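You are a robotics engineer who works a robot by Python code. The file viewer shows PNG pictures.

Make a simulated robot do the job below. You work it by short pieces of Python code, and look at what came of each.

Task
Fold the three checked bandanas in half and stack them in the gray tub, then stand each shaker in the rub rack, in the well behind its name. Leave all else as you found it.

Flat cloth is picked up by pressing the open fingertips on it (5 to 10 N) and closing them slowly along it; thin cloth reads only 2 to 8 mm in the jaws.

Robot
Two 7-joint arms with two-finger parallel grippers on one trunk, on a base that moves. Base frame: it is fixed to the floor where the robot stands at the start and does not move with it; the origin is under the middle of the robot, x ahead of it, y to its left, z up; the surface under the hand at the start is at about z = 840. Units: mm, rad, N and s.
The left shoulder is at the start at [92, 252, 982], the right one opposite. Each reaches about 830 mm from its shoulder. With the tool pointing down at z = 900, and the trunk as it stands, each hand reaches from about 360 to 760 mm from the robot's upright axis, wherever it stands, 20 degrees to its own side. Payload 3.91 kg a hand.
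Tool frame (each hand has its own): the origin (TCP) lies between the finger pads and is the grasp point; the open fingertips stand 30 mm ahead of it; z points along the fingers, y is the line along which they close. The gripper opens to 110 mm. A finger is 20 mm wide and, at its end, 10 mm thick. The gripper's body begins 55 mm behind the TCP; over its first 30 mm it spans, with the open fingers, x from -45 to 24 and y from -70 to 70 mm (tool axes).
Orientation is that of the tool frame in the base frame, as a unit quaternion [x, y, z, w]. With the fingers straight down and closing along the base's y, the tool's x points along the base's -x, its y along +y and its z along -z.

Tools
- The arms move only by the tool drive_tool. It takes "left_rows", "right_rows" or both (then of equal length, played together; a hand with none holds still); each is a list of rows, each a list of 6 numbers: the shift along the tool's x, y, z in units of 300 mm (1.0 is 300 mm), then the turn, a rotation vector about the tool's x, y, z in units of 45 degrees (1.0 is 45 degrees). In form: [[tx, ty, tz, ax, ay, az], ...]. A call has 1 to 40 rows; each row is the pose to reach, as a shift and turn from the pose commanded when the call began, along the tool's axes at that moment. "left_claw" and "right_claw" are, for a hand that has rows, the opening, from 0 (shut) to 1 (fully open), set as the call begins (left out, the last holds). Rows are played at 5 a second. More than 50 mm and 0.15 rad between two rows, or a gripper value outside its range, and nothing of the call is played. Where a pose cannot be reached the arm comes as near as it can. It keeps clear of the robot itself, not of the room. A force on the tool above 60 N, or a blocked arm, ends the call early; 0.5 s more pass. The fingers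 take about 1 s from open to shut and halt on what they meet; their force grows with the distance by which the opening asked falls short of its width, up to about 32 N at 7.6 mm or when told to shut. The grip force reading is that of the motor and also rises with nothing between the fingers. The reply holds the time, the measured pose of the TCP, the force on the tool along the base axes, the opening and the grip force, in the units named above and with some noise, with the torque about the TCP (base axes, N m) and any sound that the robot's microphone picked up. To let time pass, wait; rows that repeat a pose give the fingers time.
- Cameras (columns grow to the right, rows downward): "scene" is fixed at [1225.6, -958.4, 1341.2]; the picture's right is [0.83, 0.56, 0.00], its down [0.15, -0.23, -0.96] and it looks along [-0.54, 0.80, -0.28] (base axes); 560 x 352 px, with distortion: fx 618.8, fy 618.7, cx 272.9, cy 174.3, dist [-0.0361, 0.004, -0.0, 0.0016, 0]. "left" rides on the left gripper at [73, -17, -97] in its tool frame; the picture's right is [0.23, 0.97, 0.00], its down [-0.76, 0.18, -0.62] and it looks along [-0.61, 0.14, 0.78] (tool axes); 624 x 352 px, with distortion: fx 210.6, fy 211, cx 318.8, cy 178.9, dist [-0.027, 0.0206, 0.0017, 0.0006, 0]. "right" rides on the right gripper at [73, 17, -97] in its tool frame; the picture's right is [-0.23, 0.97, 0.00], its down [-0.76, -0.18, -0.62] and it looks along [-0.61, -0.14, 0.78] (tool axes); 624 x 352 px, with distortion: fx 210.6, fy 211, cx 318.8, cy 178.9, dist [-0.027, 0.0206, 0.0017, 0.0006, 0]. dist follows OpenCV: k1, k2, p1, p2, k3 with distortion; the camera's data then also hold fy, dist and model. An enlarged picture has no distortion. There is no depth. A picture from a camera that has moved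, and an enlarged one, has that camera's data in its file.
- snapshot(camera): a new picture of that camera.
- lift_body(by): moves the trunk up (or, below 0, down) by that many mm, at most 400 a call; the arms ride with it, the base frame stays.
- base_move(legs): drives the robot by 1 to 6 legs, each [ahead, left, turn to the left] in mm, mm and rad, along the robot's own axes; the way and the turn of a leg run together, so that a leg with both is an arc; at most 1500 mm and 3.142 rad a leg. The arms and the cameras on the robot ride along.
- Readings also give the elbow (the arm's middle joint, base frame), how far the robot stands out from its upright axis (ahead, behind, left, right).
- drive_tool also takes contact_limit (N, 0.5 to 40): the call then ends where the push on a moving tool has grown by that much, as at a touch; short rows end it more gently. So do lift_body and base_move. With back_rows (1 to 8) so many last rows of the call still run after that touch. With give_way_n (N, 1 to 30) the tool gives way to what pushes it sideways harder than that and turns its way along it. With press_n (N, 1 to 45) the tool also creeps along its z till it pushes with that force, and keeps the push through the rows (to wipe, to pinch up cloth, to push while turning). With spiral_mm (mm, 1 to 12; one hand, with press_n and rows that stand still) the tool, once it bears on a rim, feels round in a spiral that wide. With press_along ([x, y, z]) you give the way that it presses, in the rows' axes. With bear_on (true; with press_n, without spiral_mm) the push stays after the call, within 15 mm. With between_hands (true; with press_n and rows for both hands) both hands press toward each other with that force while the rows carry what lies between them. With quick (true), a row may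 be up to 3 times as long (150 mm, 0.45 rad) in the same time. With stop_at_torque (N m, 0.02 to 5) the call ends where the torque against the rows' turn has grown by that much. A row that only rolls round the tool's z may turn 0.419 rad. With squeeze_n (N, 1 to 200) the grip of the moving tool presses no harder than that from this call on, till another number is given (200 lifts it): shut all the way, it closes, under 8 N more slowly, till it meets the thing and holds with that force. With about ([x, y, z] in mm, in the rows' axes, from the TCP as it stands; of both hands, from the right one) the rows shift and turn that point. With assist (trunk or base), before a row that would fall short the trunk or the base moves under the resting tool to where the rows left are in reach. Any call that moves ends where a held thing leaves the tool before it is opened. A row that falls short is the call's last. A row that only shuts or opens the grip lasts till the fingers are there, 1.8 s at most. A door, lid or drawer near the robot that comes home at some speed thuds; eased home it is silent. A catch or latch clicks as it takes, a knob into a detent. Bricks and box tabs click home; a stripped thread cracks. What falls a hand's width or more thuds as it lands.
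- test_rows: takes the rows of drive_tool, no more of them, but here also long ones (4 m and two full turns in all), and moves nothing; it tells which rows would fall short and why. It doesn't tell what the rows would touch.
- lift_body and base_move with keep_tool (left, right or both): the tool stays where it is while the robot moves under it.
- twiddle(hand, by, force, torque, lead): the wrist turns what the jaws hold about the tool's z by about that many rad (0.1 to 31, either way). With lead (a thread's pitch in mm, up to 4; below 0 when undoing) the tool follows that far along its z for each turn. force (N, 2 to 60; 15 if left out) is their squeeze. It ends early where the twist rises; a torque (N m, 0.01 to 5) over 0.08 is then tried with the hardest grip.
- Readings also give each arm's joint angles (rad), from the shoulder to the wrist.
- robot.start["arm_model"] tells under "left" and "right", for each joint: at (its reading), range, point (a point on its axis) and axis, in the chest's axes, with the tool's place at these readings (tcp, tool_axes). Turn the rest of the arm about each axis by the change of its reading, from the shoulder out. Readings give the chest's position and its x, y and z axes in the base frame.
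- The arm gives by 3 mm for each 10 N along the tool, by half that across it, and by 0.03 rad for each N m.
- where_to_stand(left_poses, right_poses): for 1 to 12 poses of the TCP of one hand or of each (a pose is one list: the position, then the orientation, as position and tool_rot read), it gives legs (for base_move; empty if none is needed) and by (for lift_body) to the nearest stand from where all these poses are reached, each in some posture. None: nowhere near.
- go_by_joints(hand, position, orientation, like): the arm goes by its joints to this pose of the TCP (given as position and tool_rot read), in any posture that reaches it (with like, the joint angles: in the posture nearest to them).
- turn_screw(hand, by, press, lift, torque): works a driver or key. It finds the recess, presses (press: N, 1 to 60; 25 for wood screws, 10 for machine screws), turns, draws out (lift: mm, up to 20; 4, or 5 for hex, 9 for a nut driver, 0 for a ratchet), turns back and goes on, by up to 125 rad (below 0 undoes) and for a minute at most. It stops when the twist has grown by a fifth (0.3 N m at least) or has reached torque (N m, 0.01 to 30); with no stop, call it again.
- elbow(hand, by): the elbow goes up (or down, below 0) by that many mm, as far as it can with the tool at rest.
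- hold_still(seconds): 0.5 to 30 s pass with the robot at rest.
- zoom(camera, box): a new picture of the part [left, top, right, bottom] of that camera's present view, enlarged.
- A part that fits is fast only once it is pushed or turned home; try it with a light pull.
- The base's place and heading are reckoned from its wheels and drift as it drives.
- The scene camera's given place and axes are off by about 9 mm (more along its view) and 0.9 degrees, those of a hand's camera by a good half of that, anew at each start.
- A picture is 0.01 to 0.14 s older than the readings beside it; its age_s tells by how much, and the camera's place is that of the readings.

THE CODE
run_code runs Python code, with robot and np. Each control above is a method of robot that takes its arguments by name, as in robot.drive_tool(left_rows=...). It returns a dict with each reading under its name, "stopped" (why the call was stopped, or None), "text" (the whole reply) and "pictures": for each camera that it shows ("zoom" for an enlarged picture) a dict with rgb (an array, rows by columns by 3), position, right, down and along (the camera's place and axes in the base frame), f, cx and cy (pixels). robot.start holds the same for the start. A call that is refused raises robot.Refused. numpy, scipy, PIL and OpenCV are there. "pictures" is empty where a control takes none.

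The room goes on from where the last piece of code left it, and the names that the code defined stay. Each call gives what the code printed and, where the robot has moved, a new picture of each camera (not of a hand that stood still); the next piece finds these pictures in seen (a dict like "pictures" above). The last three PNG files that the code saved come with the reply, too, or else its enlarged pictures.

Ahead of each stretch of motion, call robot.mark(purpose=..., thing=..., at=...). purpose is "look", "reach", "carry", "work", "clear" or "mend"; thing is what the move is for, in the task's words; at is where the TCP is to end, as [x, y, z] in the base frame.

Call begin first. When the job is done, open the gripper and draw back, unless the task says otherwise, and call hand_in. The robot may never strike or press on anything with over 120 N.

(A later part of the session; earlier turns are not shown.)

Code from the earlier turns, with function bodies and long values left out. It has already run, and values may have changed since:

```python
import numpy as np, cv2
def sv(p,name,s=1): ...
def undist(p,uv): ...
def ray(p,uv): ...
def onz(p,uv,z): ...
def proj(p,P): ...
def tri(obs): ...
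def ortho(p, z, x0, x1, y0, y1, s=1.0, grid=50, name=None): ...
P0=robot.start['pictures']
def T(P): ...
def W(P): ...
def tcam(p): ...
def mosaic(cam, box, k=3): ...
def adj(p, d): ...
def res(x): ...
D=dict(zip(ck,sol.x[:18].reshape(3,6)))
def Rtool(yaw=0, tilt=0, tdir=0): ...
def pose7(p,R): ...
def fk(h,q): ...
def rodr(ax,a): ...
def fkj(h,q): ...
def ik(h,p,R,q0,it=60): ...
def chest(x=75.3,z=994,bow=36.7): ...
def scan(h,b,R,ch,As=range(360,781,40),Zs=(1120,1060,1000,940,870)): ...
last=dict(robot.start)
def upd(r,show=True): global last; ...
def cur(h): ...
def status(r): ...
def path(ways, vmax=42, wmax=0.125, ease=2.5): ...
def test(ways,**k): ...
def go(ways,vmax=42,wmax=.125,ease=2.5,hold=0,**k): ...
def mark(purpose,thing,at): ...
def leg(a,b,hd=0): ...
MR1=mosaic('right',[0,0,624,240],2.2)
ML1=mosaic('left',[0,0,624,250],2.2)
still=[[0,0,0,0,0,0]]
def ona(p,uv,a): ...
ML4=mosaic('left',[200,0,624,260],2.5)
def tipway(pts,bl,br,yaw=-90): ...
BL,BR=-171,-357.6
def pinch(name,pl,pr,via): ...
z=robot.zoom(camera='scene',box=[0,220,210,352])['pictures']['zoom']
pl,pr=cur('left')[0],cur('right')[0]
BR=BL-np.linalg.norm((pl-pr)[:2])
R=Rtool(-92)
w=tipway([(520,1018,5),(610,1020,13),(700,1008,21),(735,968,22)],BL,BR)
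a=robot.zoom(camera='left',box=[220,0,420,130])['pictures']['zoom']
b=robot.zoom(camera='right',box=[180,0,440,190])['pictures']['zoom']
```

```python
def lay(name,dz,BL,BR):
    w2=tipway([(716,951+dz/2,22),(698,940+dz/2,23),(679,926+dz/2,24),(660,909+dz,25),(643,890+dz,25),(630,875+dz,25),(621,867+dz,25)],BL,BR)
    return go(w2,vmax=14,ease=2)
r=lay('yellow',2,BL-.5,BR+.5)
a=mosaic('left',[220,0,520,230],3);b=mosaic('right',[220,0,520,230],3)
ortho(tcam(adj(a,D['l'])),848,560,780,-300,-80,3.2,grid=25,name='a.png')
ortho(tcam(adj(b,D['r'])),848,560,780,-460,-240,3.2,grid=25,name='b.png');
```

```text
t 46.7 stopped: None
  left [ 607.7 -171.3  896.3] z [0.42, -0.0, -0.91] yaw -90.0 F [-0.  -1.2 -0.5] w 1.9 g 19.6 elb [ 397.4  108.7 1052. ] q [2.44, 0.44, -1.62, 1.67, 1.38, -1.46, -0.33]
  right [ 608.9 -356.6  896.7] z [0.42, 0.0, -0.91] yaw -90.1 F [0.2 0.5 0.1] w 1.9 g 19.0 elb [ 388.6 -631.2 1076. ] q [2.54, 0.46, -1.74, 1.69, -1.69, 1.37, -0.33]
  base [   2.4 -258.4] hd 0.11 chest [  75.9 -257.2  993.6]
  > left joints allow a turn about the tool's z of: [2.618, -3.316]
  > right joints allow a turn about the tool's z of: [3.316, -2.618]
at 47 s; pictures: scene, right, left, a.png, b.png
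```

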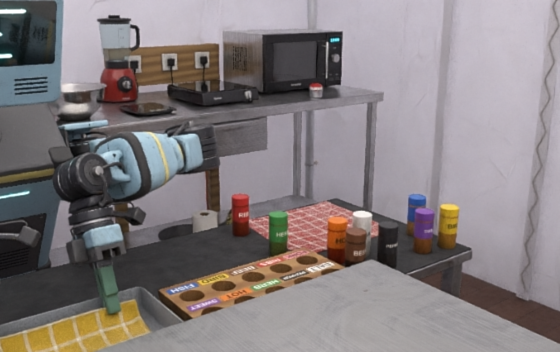

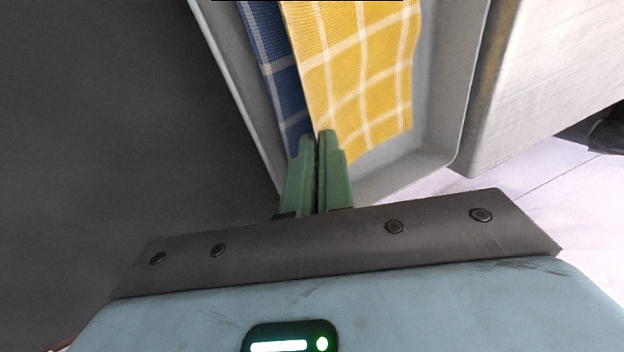

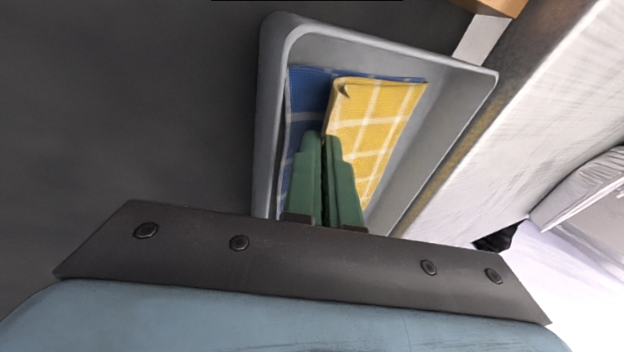

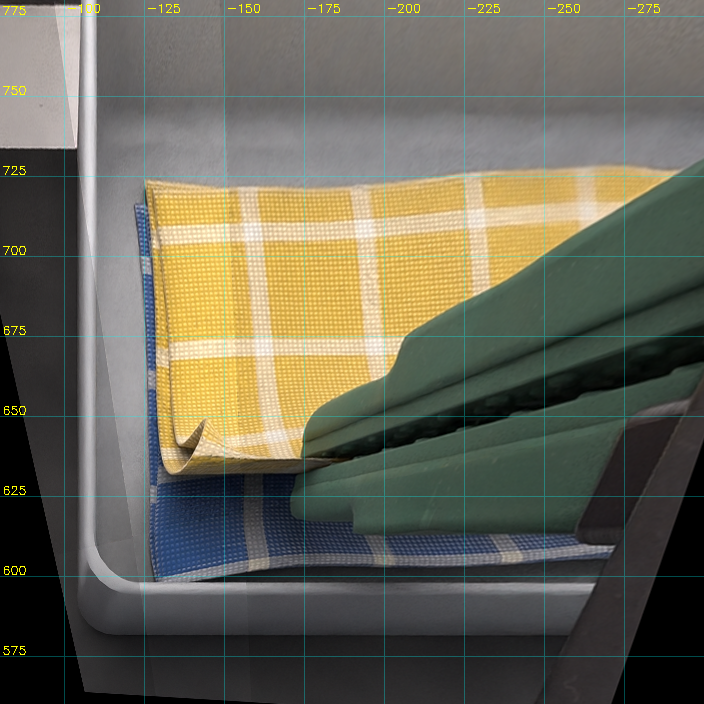

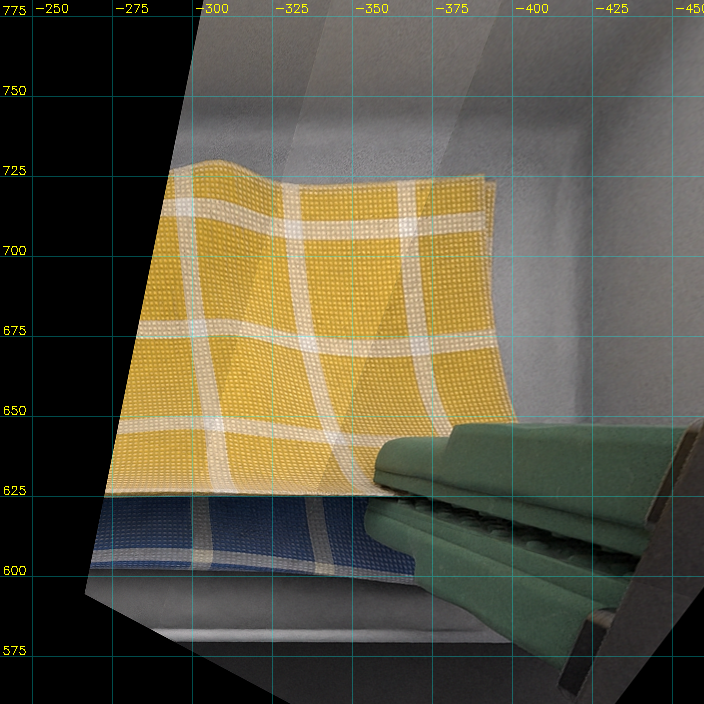

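```python
def release(name,dz,BL,BR,end):
    mark('clear',name,[end[0],BL,end[1]+30])
    rows=path(tipway([(619,880+dz,25),(604,915+dz,24),end],BL,BR),vmax=26,ease=2.5)
    for k in rows: rows[k]=still*3+rows[k]
    return upd(robot.drive_tool(**rows,left_claw=13/110,right_claw=13/110))
r=release('yellow checked bandana',2,BL-.5,BR+.5,(545,985,12))
a=mosaic('left',[220,0,560,230],3);b=mosaic('right',[220,0,560,230],3)
ortho(tcam(adj(a,D['l'])),848,560,780,-400,-80,3.2,grid=25,name='a.png')
ortho(tcam(adj(b,D['r'])),848,560,780,-460,-240,3.2,grid=25,name='b.png');
```

```text
t 49.8 stopped: None
  left [ 538.  -171.8 1014.2] z [0.21, 0.0, -0.98] yaw -89.6 F [-0.2 -0.5 -0.3] w 13.0 g 0.0 elb [ 379.3  100.  1115. ] q [2.64, 0.41, -1.48, 1.59, 1.78, -1.74, -0.36]
  right [ 537.1 -356.6 1013.4] z [0.22, -0.0, -0.98] yaw -90.0 F [ 0.2 -0.3 -0.1] w 13.0 g 0.1 elb [ 365.  -627.8 1134. ] q [2.72, 0.45, -1.6, 1.63, -1.3, 1.66, -0.39]
  base [   2.4 -258.4] hd 0.11 chest [  76.1 -257.1  993.1]
  > left joints allow a turn about the tool's z of: [2.618, -3.316]
  > right joints allow a turn about the tool's z of: [3.491, -2.618]
at 50 s; pictures: scene, right, left, a.png, b.png
```

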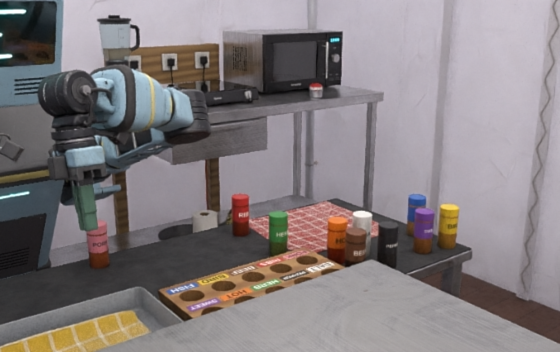

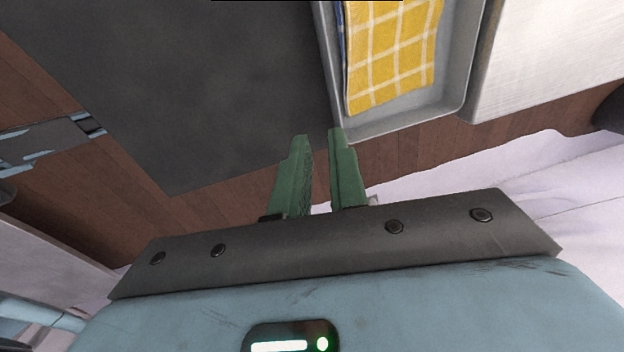

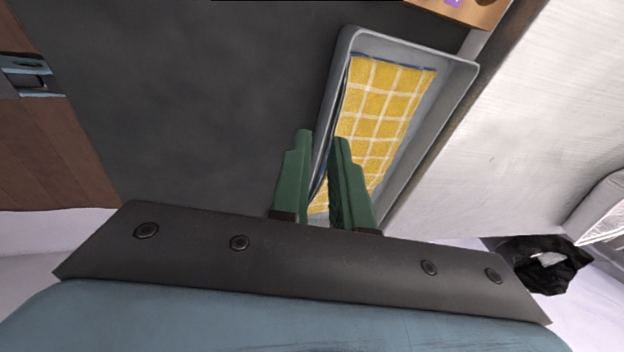

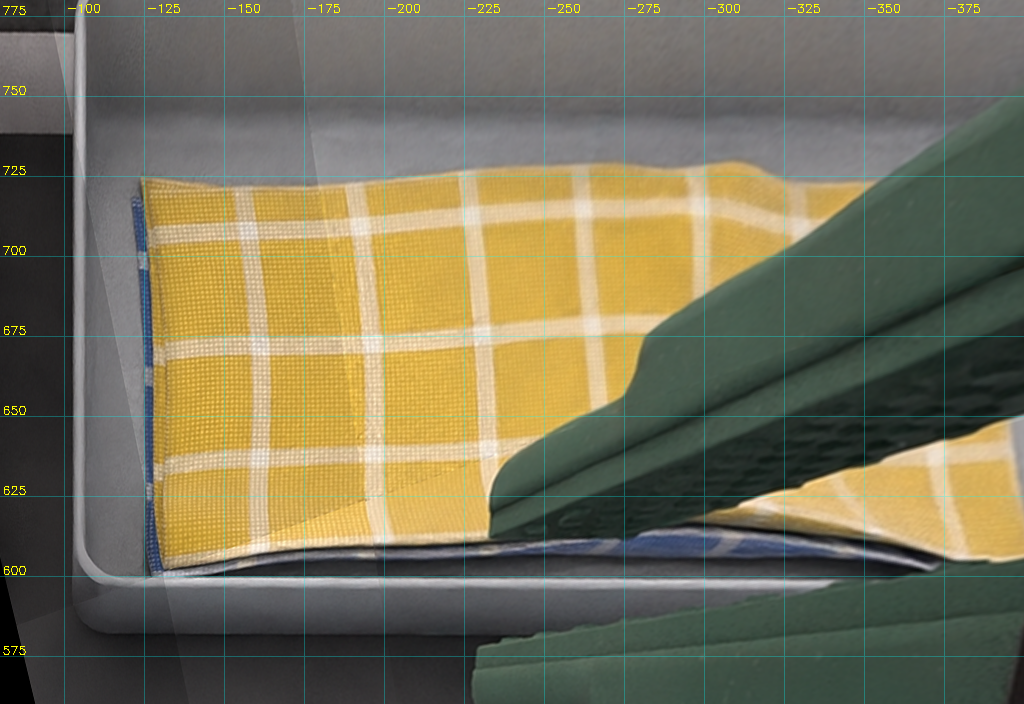

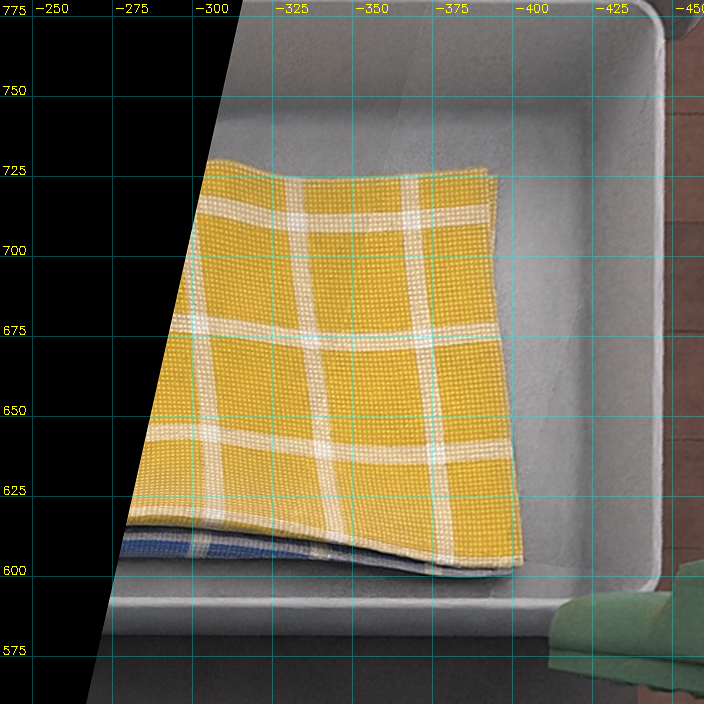

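```python
sv(ML1,'a.png');sv(MR1,'b.png');sv(P0['left'],'c.png',2)
print(last['stands out'])
```

```text
[580.0, 320.0, 420.0, 430.0]
at 50 s; pictures: a.png, b.png, c.png
```

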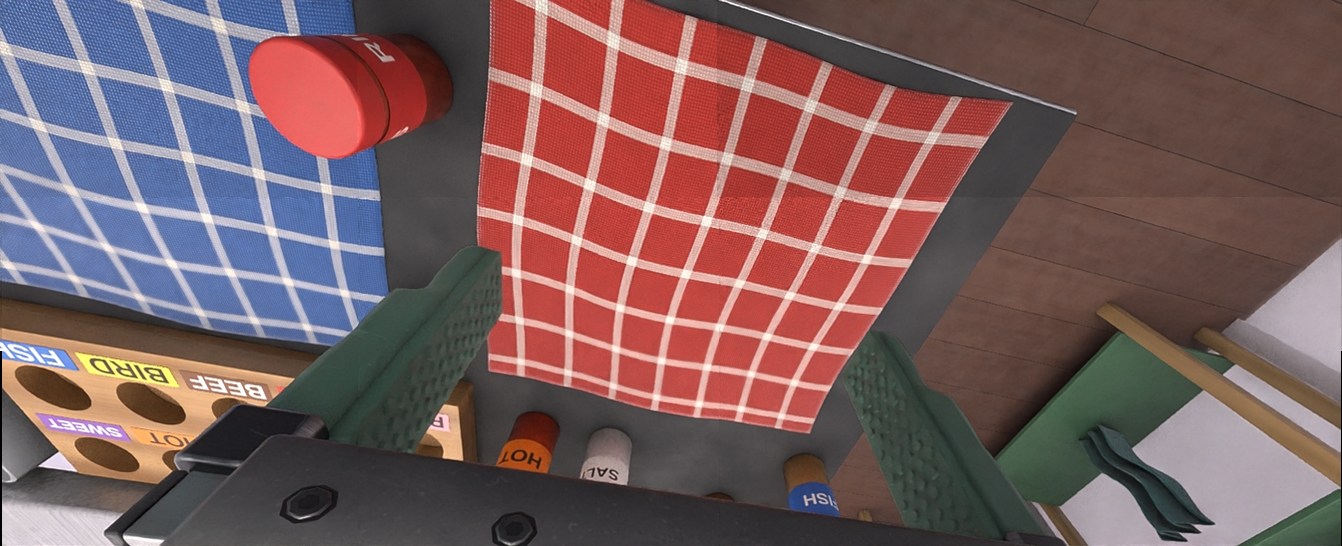

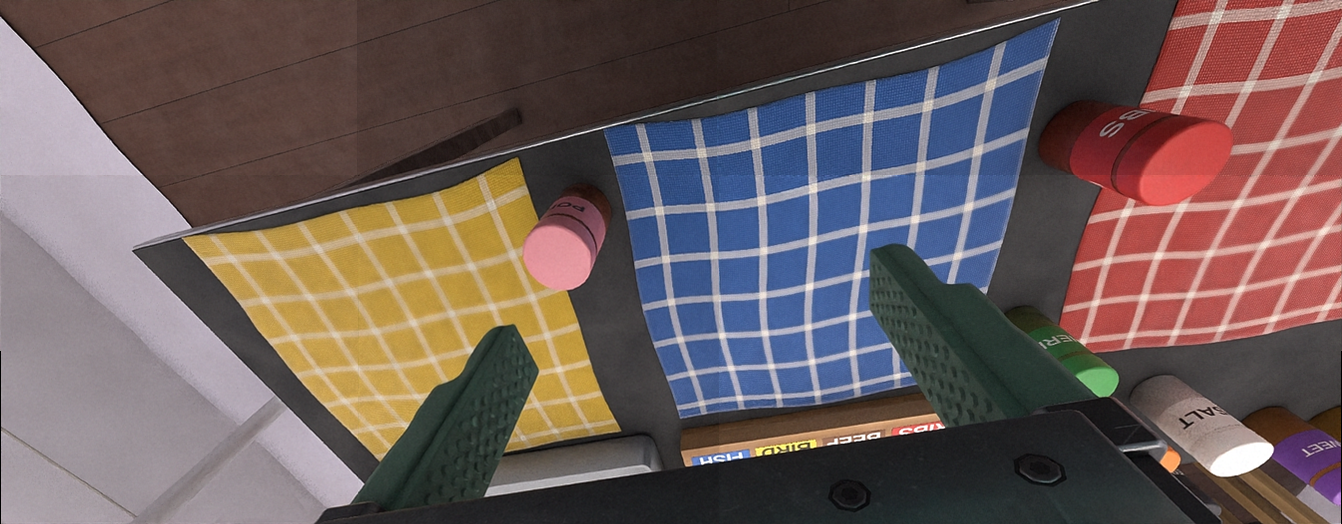

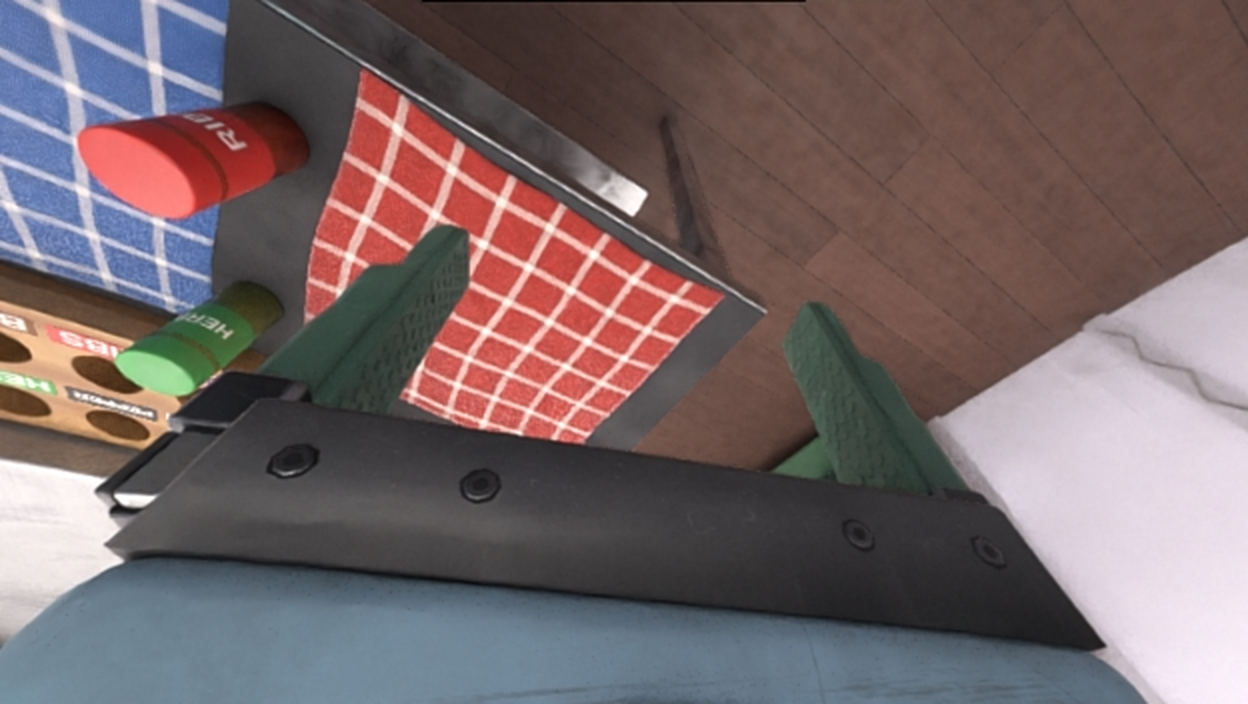

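```python
print(T(onz(ML1,[[1103,312],[1200,335],[1340,240]],0)))
print(T(onz(P0['left'],np.array([[1240,240],[935,418]])/2,0)))
```

```text
[[ 654.1 1630.2    0. ]
 [ 651.5 1960.6    0. ]
 [ 346.4 2050.4    0. ]]
[[-261.3 2032.7    0. ]
 [ 601.4 1998.1    0. ]]
at 50 s; pictures: none, as the robot has not moved
```

```python
mark('reach','red checked bandana',[453,490,870])
r=upd(robot.base_move(legs=[leg(0,396)]))
MR5=mosaic('right',[0,0,624,260],2.2);ML5=mosaic('left',[0,0,624,260],2.2)
ortho(tcam(adj(ML5,D['l'])),842,290,760,200,600,2.2,grid=25,name='a.png')
ortho(tcam(adj(MR5,D['r'])),842,290,760,60,420,2.2,grid=25,name='b.png');
```

```text
t 55.8 stopped: None
  left [ 541.5  473.8 1014.2] z [0.21, -0.0, -0.98] yaw -90.8 F [ 0.2  0.1 -0.4] w 13.0 g 0.1 elb [ 387.4  748.3 1115.1] q [2.64, 0.41, -1.48, 1.59, 1.78, -1.74, -0.36]
  right [ 537.2  288.8 1013.7] z [0.21, -0.0, -0.98] yaw -91.2 F [ 0.3 -0.1 -0.1] w 13.0 g 0.0 elb [ 360.7   20.2 1132.8] q [2.72, 0.45, -1.59, 1.62, -1.3, 1.66, -0.39]
  base [  1.1 397.9] hd -0.98 chest [ 77.9 396.8 993.2]
at 56 s; pictures: scene, right, left, a.png, b.png
```

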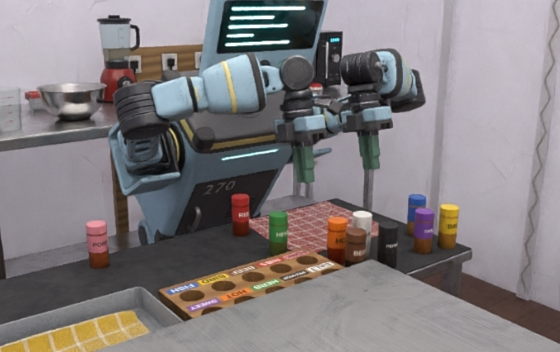

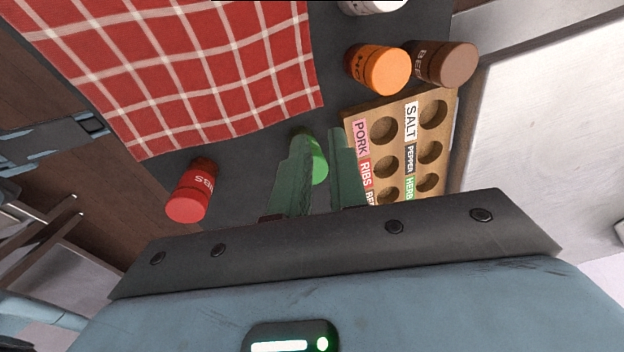

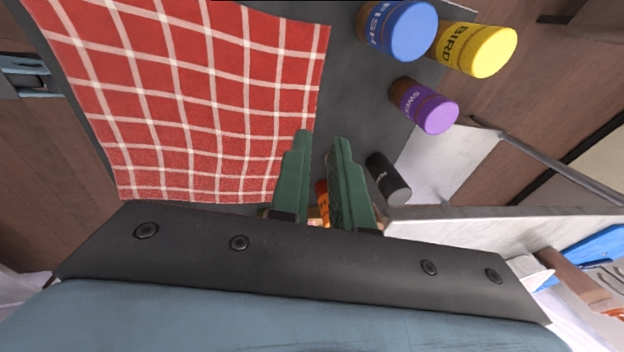

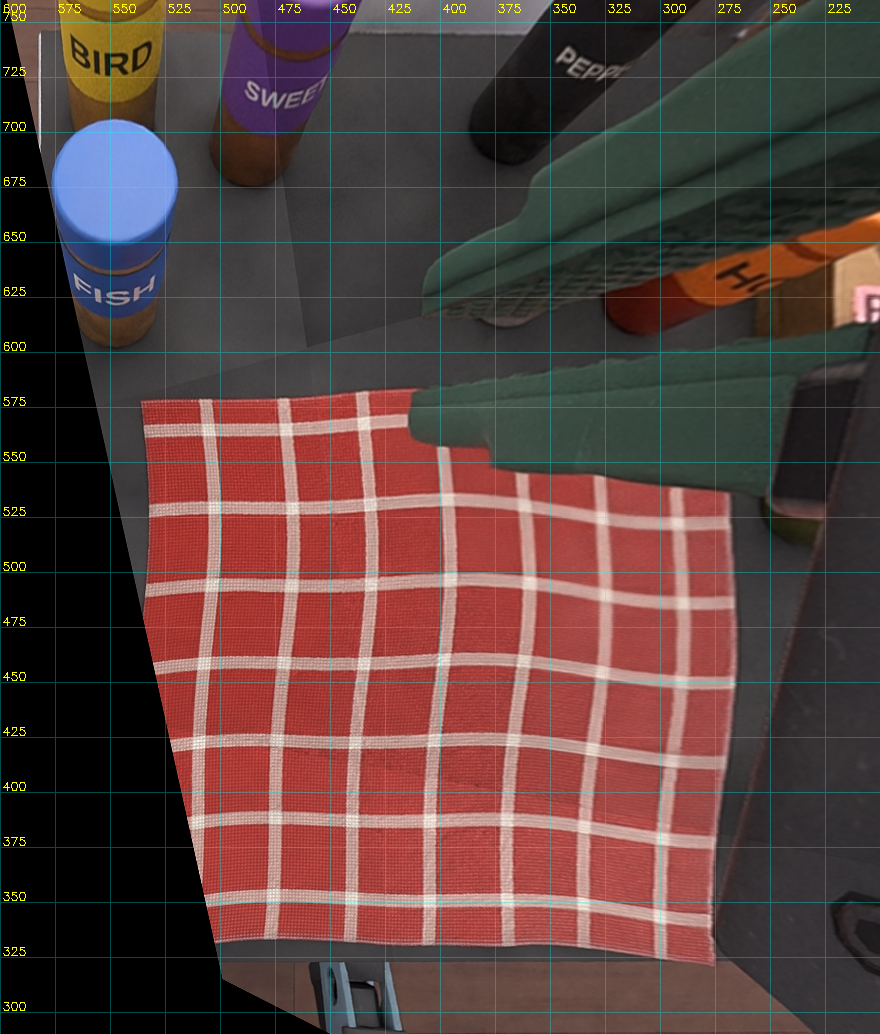

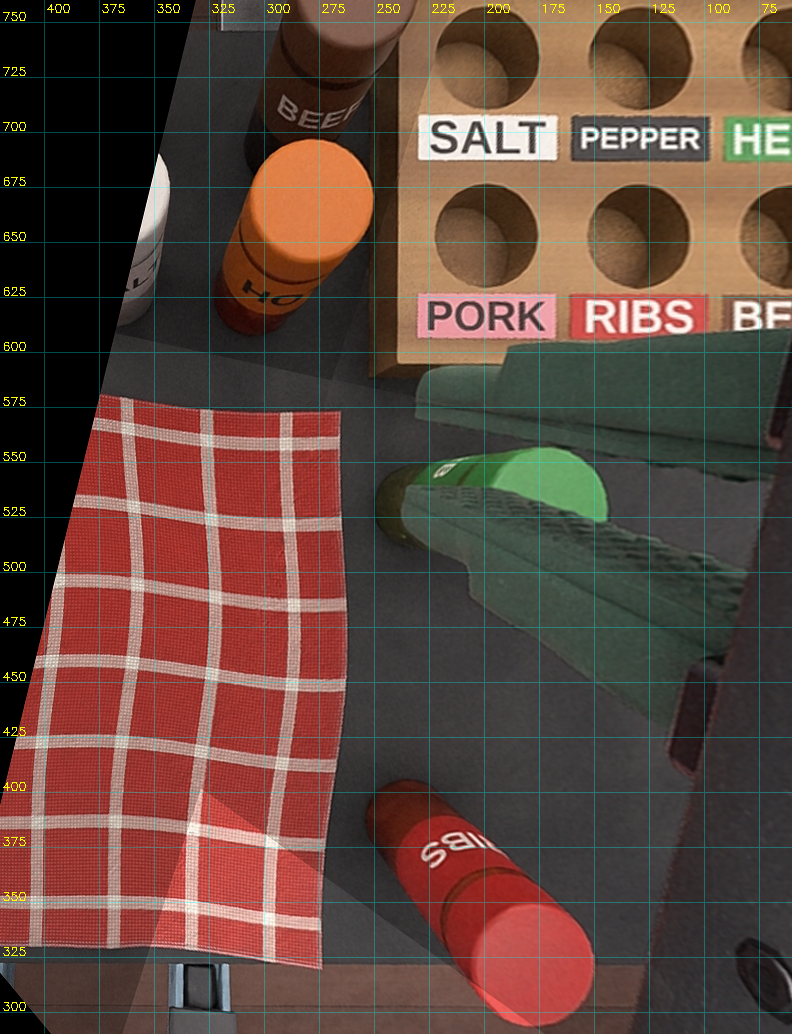

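```python
r=pinch('red checked bandana',(455,492.5),(448,306.5),{'left':[([480,488,975],Rtool(-92,4))],'right':[([474,303,975],Rtool(-92,4))]})
z=robot.zoom(camera='scene',box=[220,170,420,295])['pictures']['zoom'];sv(z,'c.png',2)
```

```text
t 57.9 stopped: None
  left [455.5 492.3 875.3] z [-0.0, 0.0, -1.0] yaw -92.0 F [-0.1 -0.1 -0.3] w 49.9 g 0.1 elb [ 391.9  793.1 1048. ] q [2.44, 0.56, -1.56, 1.99, 1.79, -1.61, -0.15]
  right [447.9 305.8 875.6] z [0.01, 0.0, -1.0] yaw -92.2 F [0. 0. 0.] w 49.9 g 0.0 elb [ 377.5    5.1 1077.1] q [2.54, 0.5, -1.68, 1.98, -1.29, 1.5, -0.09]
  base [  1.1 397.7] hd -0.98 chest [ 77.9 396.2 993.4]
  > left joints allow a turn about the tool's z of: [2.793, -3.316]
  > right joints allow a turn about the tool's z of: [3.316, -2.967]
[455.3 492.2 870.2] [447.5 306.1 870.1] [1.1, 0.1, 9.5] [1.0, -0.6, 6.8]
t 63.9 stopped: None
  left [454.6 491.5 870.2] z [0.0, -0.01, -1.0] yaw -92.2 F [-0.1 -1.5  6. ] w 2.2 g 7.5 elb [ 392.5  794.4 1043. ] q [2.42, 0.56, -1.56, 2.0, 1.78, -1.6, -0.15]
  right [447.3 306.7 870.1] z [-0.0, 0.0, -1.0] yaw -91.7 F [-1.1  0.1  8.8] w 2.5 g 8.0 elb [ 380.4    6.  1072. ] q [2.52, 0.5, -1.68, 1.98, -1.3, 1.5, -0.1]
  base [  1.1 397.7] hd -0.98 chest [ 76.9 396.2 993.3]
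  > left joints allow a turn about the tool's z of: [2.793, -3.316]
  > right joints allow a turn about the tool's z of: [3.316, -2.967]
at 64 s; pictures: scene, right, left, c.png
```

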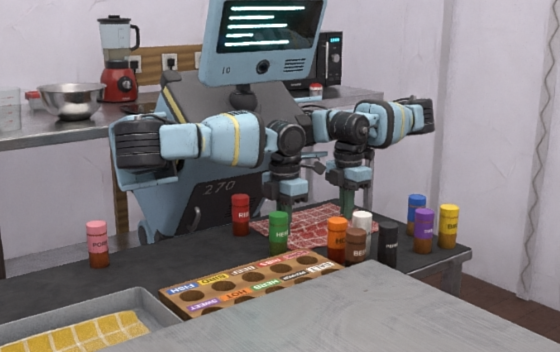

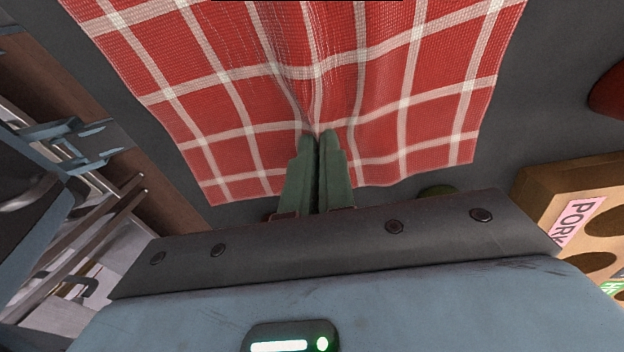

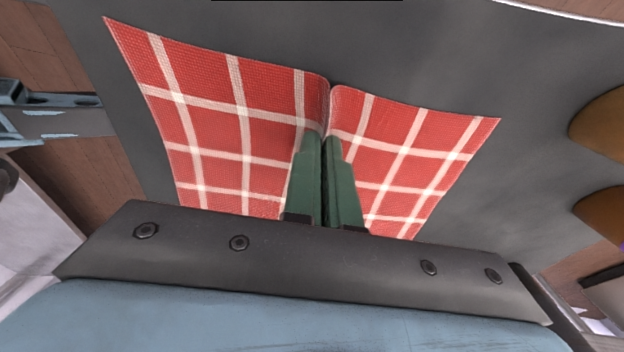

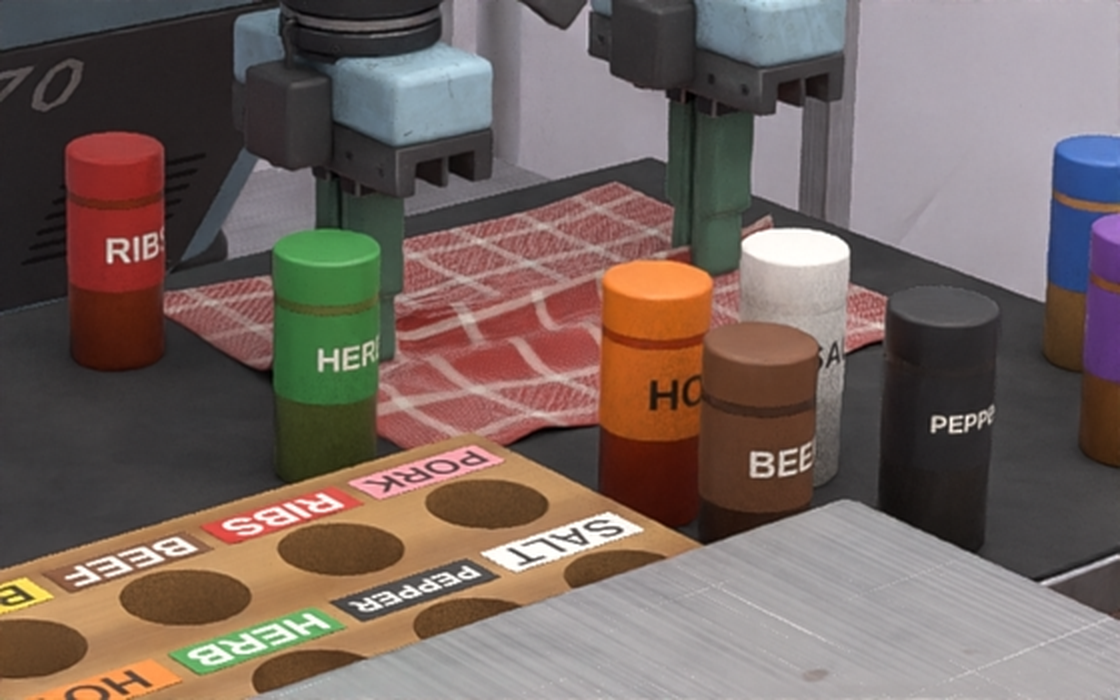

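```python
mark('work','red checked bandana',[458,492,1085])
pl,pr=cur('left')[0],cur('right')[0]
w={'left':[([pl[0],pl[1],990],Rtool(-92)),([pl[0]+3,pl[1],1085],Rtool(-92,6))],'right':[([pr[0],pr[1],990],Rtool(-92)),([pr[0]+3,pr[1],1085],Rtool(-92,6))]}
test(w,vmax=24)
r=go(w,vmax=24,left_claw=0,right_claw=0,squeeze_n=20)
z=robot.zoom(camera='scene',box=[220,110,420,235])['pictures']['zoom'];sv(z,'c.png',2)
```

```text
12 rows: every row is in reach
t 66.7 stopped: None
  left [ 457.8  490.8 1082.2] z [0.1, 0.0, -1.0] yaw -91.8 F [ 0.1 -1.7 -1. ] w 1.9 g 18.6 elb [ 365.4  762.7 1146. ] q [2.74, 0.45, -1.35, 1.67, 2.02, -1.92, -0.24]
  right [ 450.7  306.7 1081.5] z [0.11, -0.0, -0.99] yaw -92.2 F [ 0.1  1.3 -0.1] w 1.9 g 19.4 elb [ 340.5   29.3 1170. ] q [2.84, 0.43, -1.47, 1.66, -1.05, 1.82, -0.22]
  base [  1.1 397.7] hd -0.98 chest [ 77.6 396.2 993.6]
  > left joints allow a turn about the tool's z of: [2.793, -3.316]
  > right joints allow a turn about the tool's z of: [3.142, -2.793]
at 67 s; pictures: scene, right, left, c.png
```

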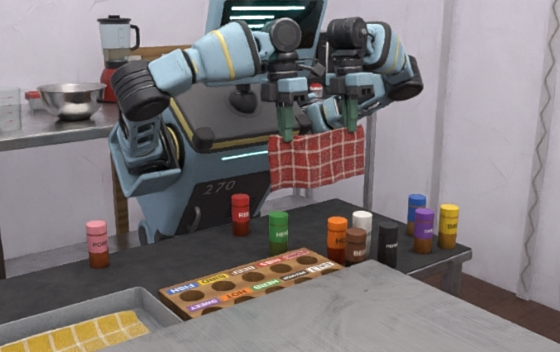

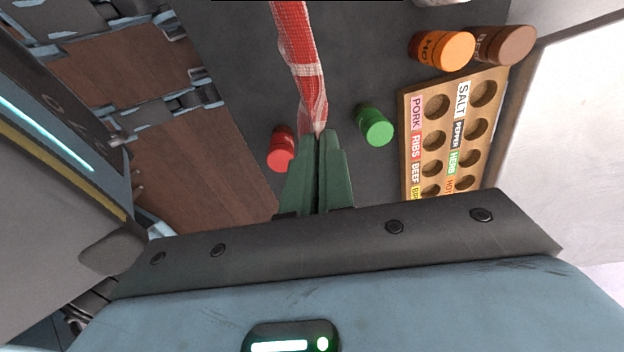

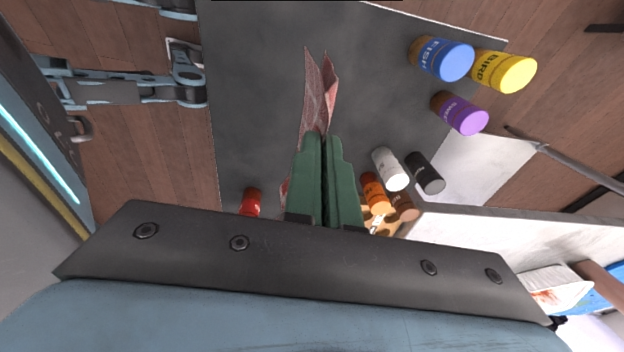

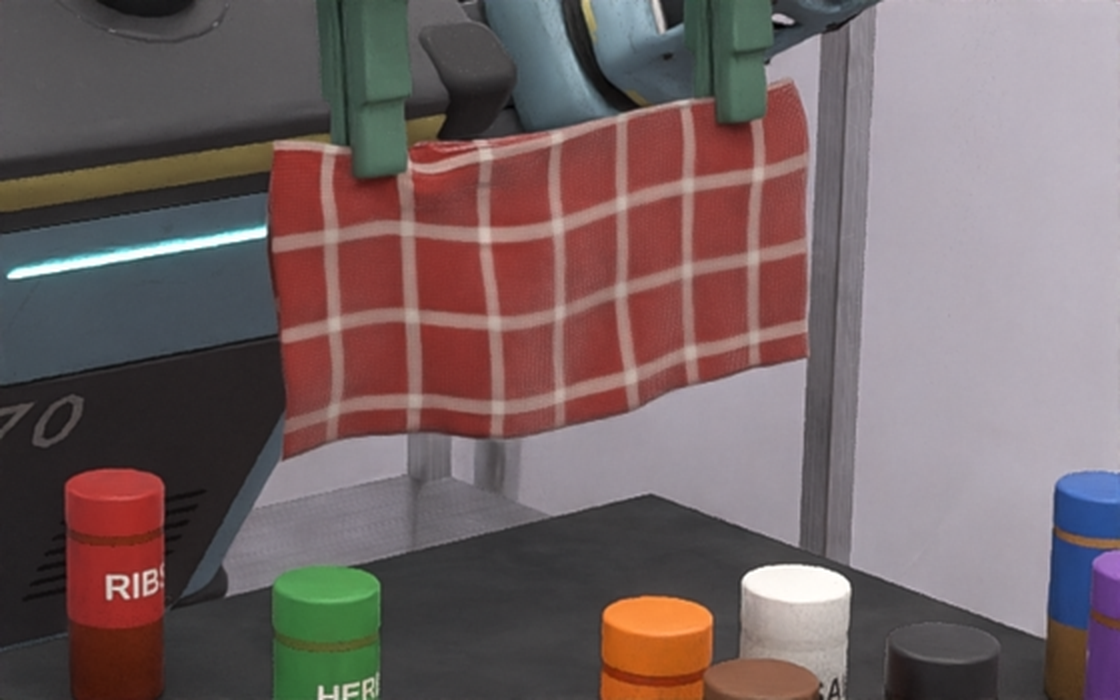

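```python
MR6=mosaic('right',[230,0,560,230],3);ML6=mosaic('left',[230,0,560,250],3)
mark('carry','red checked bandana',[608,-171,900])
r=upd(robot.base_move(legs=[leg(0,-258)]))
MR7=mosaic('right',[230,0,624,230],2.5);ML7=mosaic('left',[230,0,624,260],2.5)
ortho(tcam(adj(MR7,D['r'])),882,500,800,-480,-200,2.5,grid=25,name='a.png')
ortho(tcam(adj(ML7,D['l'])),882,500,800,-440,-60,2.5,grid=25,name='b.png')
sv(MR7,'c.png')
```

```text
t 73.0 stopped: None
  left [ 455.7 -155.6 1082. ] z [0.1, 0.01, -0.99] yaw -90.5 F [ 0.3 -2.7 -0.6] w 1.9 g 18.9 elb [ 356.5  113.3 1145.9] q [2.74, 0.45, -1.35, 1.67, 2.02, -1.92, -0.24]
  right [ 452.6 -339.9 1081.3] z [0.11, 0.0, -0.99] yaw -90.9 F [0.2 1.3 0.2] w 1.9 g 18.5 elb [ 349.4 -619.3 1169.9] q [2.84, 0.43, -1.47, 1.66, -1.05, 1.82, -0.22]
  base [   4. -261.] hd 0.45 chest [  77.5 -258.9  993.7]
at 73 s; pictures: scene, right, left, a.png, b.png, c.png
```

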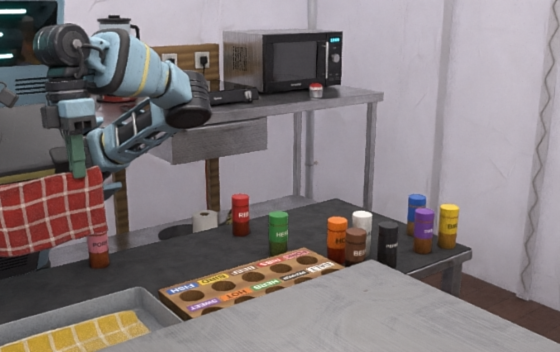

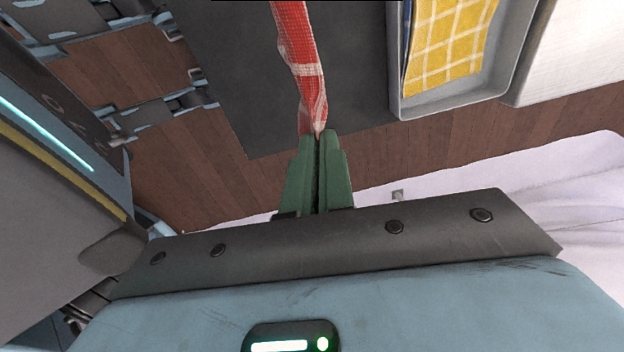

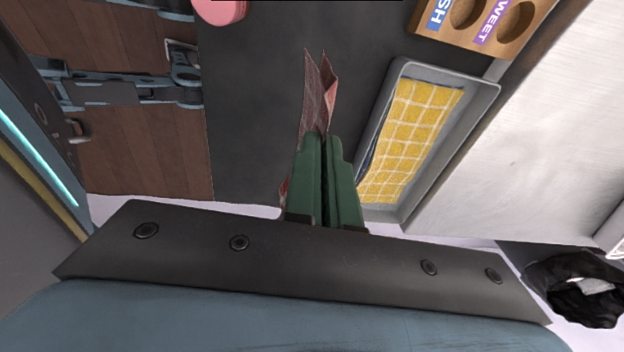

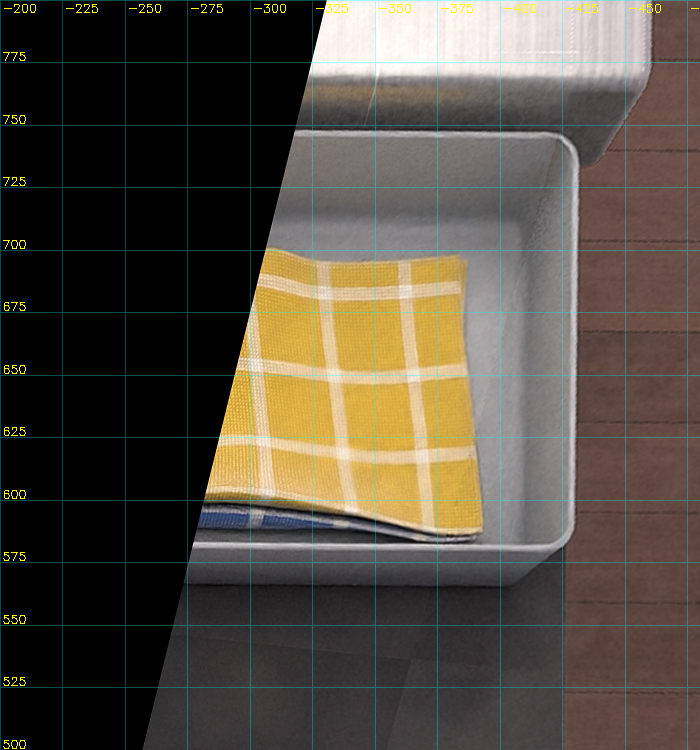

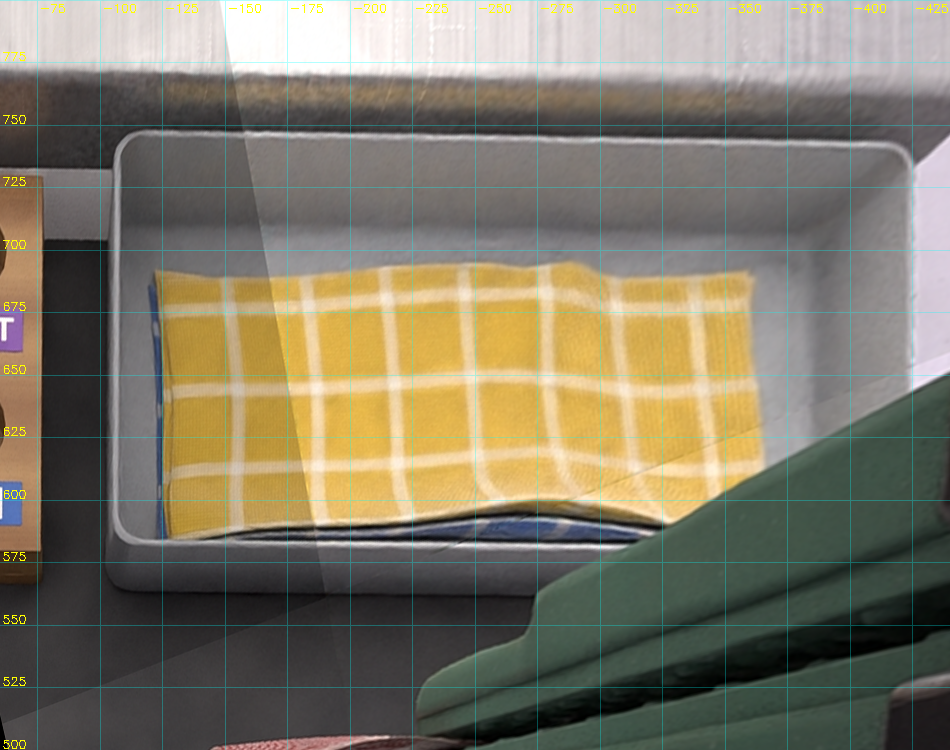

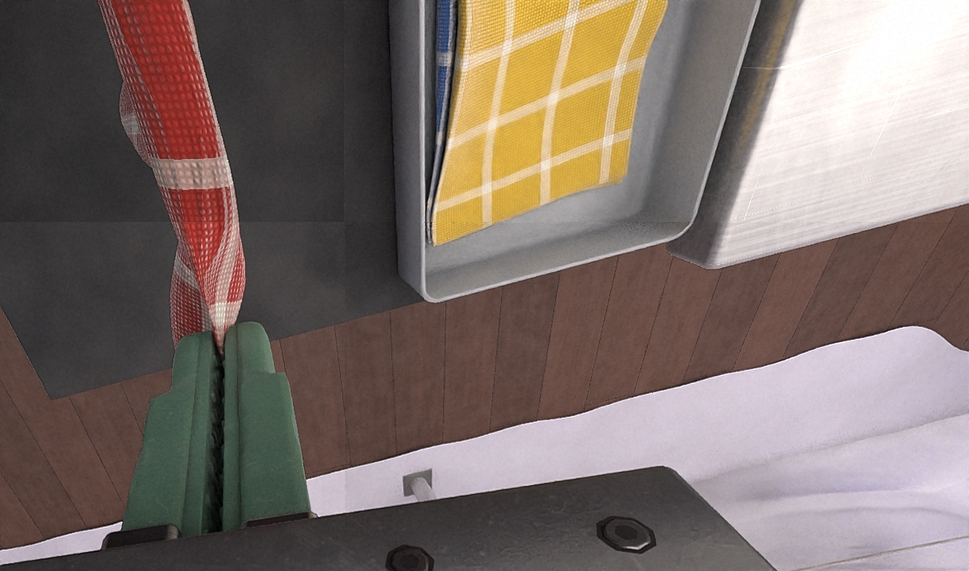

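```python
pl,pr=cur('left')[0],cur('right')[0];BL=-174.5;BR=BL-np.linalg.norm((pl-pr)[:2])+.3;DA=-4.5
w=tipway([(600+DA,1035,14),(700+DA,1012,21),(735+DA,968,22)],BL,BR)
w['left'][0]=(w['left'][0][0]+[0,5,0],w['left'][0][1]);w['right'][0]=(w['right'][0][0]+[0,5,0],w['right'][0][1])
r=go(w,vmax=29,ease=3)
a=robot.zoom(camera='left',box=[200,0,440,220])['pictures']['zoom'];sv(a,'a.png',1.6)
b=robot.zoom(camera='right',box=[180,0,440,190])['pictures']['zoom'];sv(b,'b.png',1.6)
```

```text
t 76.1 stopped: None
  left [ 719.  -174.9  995.7] z [0.37, -0.0, -0.93] yaw -90.0 F [ 0.1 -2.2 -0.3] w 1.9 g 18.8 elb [ 408.9    0.2 1086.2] q [2.52, 0.1, -1.53, 0.8, 1.51, -1.55, -0.88]
  right [ 719.5 -357.6  995.8] z [0.37, 0.0, -0.93] yaw -89.8 F [0.  1.7 0.1] w 1.9 g 19.5 elb [ 408.  -535.3 1096.9] q [2.57, 0.17, -1.64, 0.87, -1.54, 1.5, -0.87]
  base [   4. -261.] hd 0.45 chest [  77.5 -258.5  993.7]
  > left joints allow a turn about the tool's z of: [2.094, -3.84]
  > right joints allow a turn about the tool's z of: [3.84, -2.094]
at 76 s; pictures: scene, right, left, a.png, b.png
```

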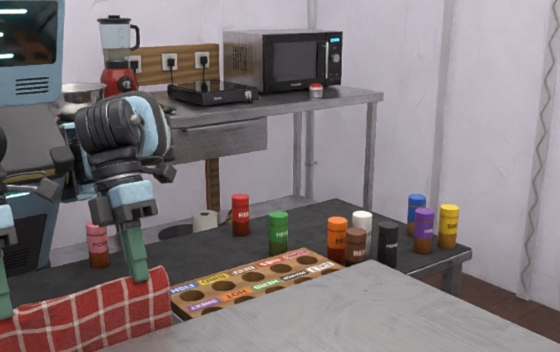

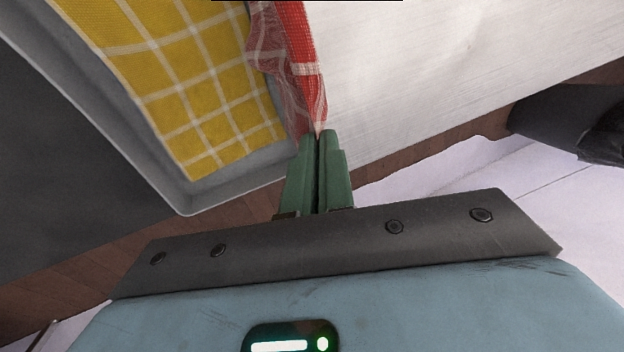

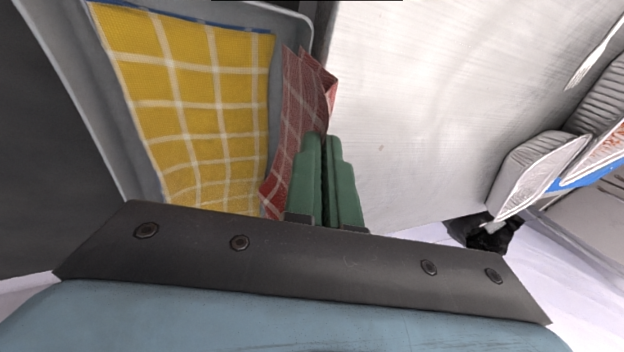

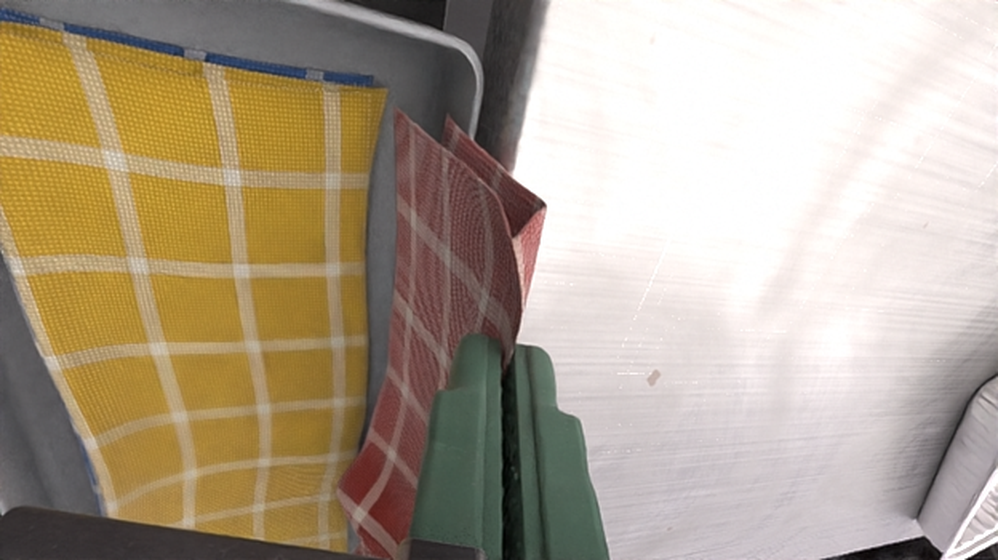

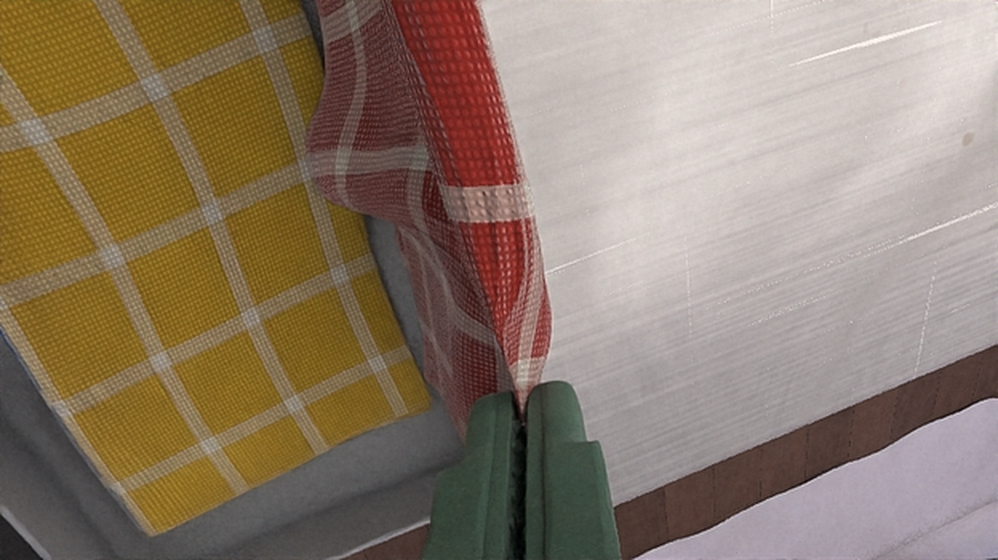

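```python
dz=4
w2=tipway([(714+DA,955,22),(696+DA,943,23),(678+DA,929,24),(659+DA,912,25),(643+DA,894,25),(630+DA,879,25),(622+DA,871,25)],BL,BR)
r=go(w2,vmax=14,ease=2)
a=mosaic('left',[220,0,520,230],3);b=mosaic('right',[220,0,520,230],3)
ortho(tcam(adj(a,D['l'])),852,560,780,-300,-80,3.2,grid=25,name='a.png')
ortho(tcam(adj(b,D['r'])),852,560,780,-460,-240,3.2,grid=25,name='b.png');
z=robot.zoom(camera='scene',box=[0,240,180,352])['pictures']['zoom'];sv(z,'c.png',1.8)
```

```text
t 79.4 stopped: None
  left [ 605.1 -174.3  897.6] z [0.43, -0.0, -0.9] yaw -90.0 F [ 0.3 -2.6 -0.4] w 1.9 g 18.8 elb [ 396.9  107.2 1055. ] q [2.46, 0.43, -1.62, 1.68, 1.38, -1.45, -0.31]
  right [ 605.  -358.2  897.7] z [0.43, 0.0, -0.9] yaw -90.2 F [0.  2.  0.3] w 1.9 g 19.1 elb [ 390.1 -635.9 1076. ] q [2.54, 0.48, -1.74, 1.72, -1.7, 1.38, -0.3]
  base [   4. -261.] hd 0.45 chest [  77.9 -258.5  992.3]
  > left joints allow a turn about the tool's z of: [2.618, -3.491]
  > right joints allow a turn about the tool's z of: [3.316, -2.618]
at 79 s; pictures: scene, right, left, a.png, b.png, c.png
```

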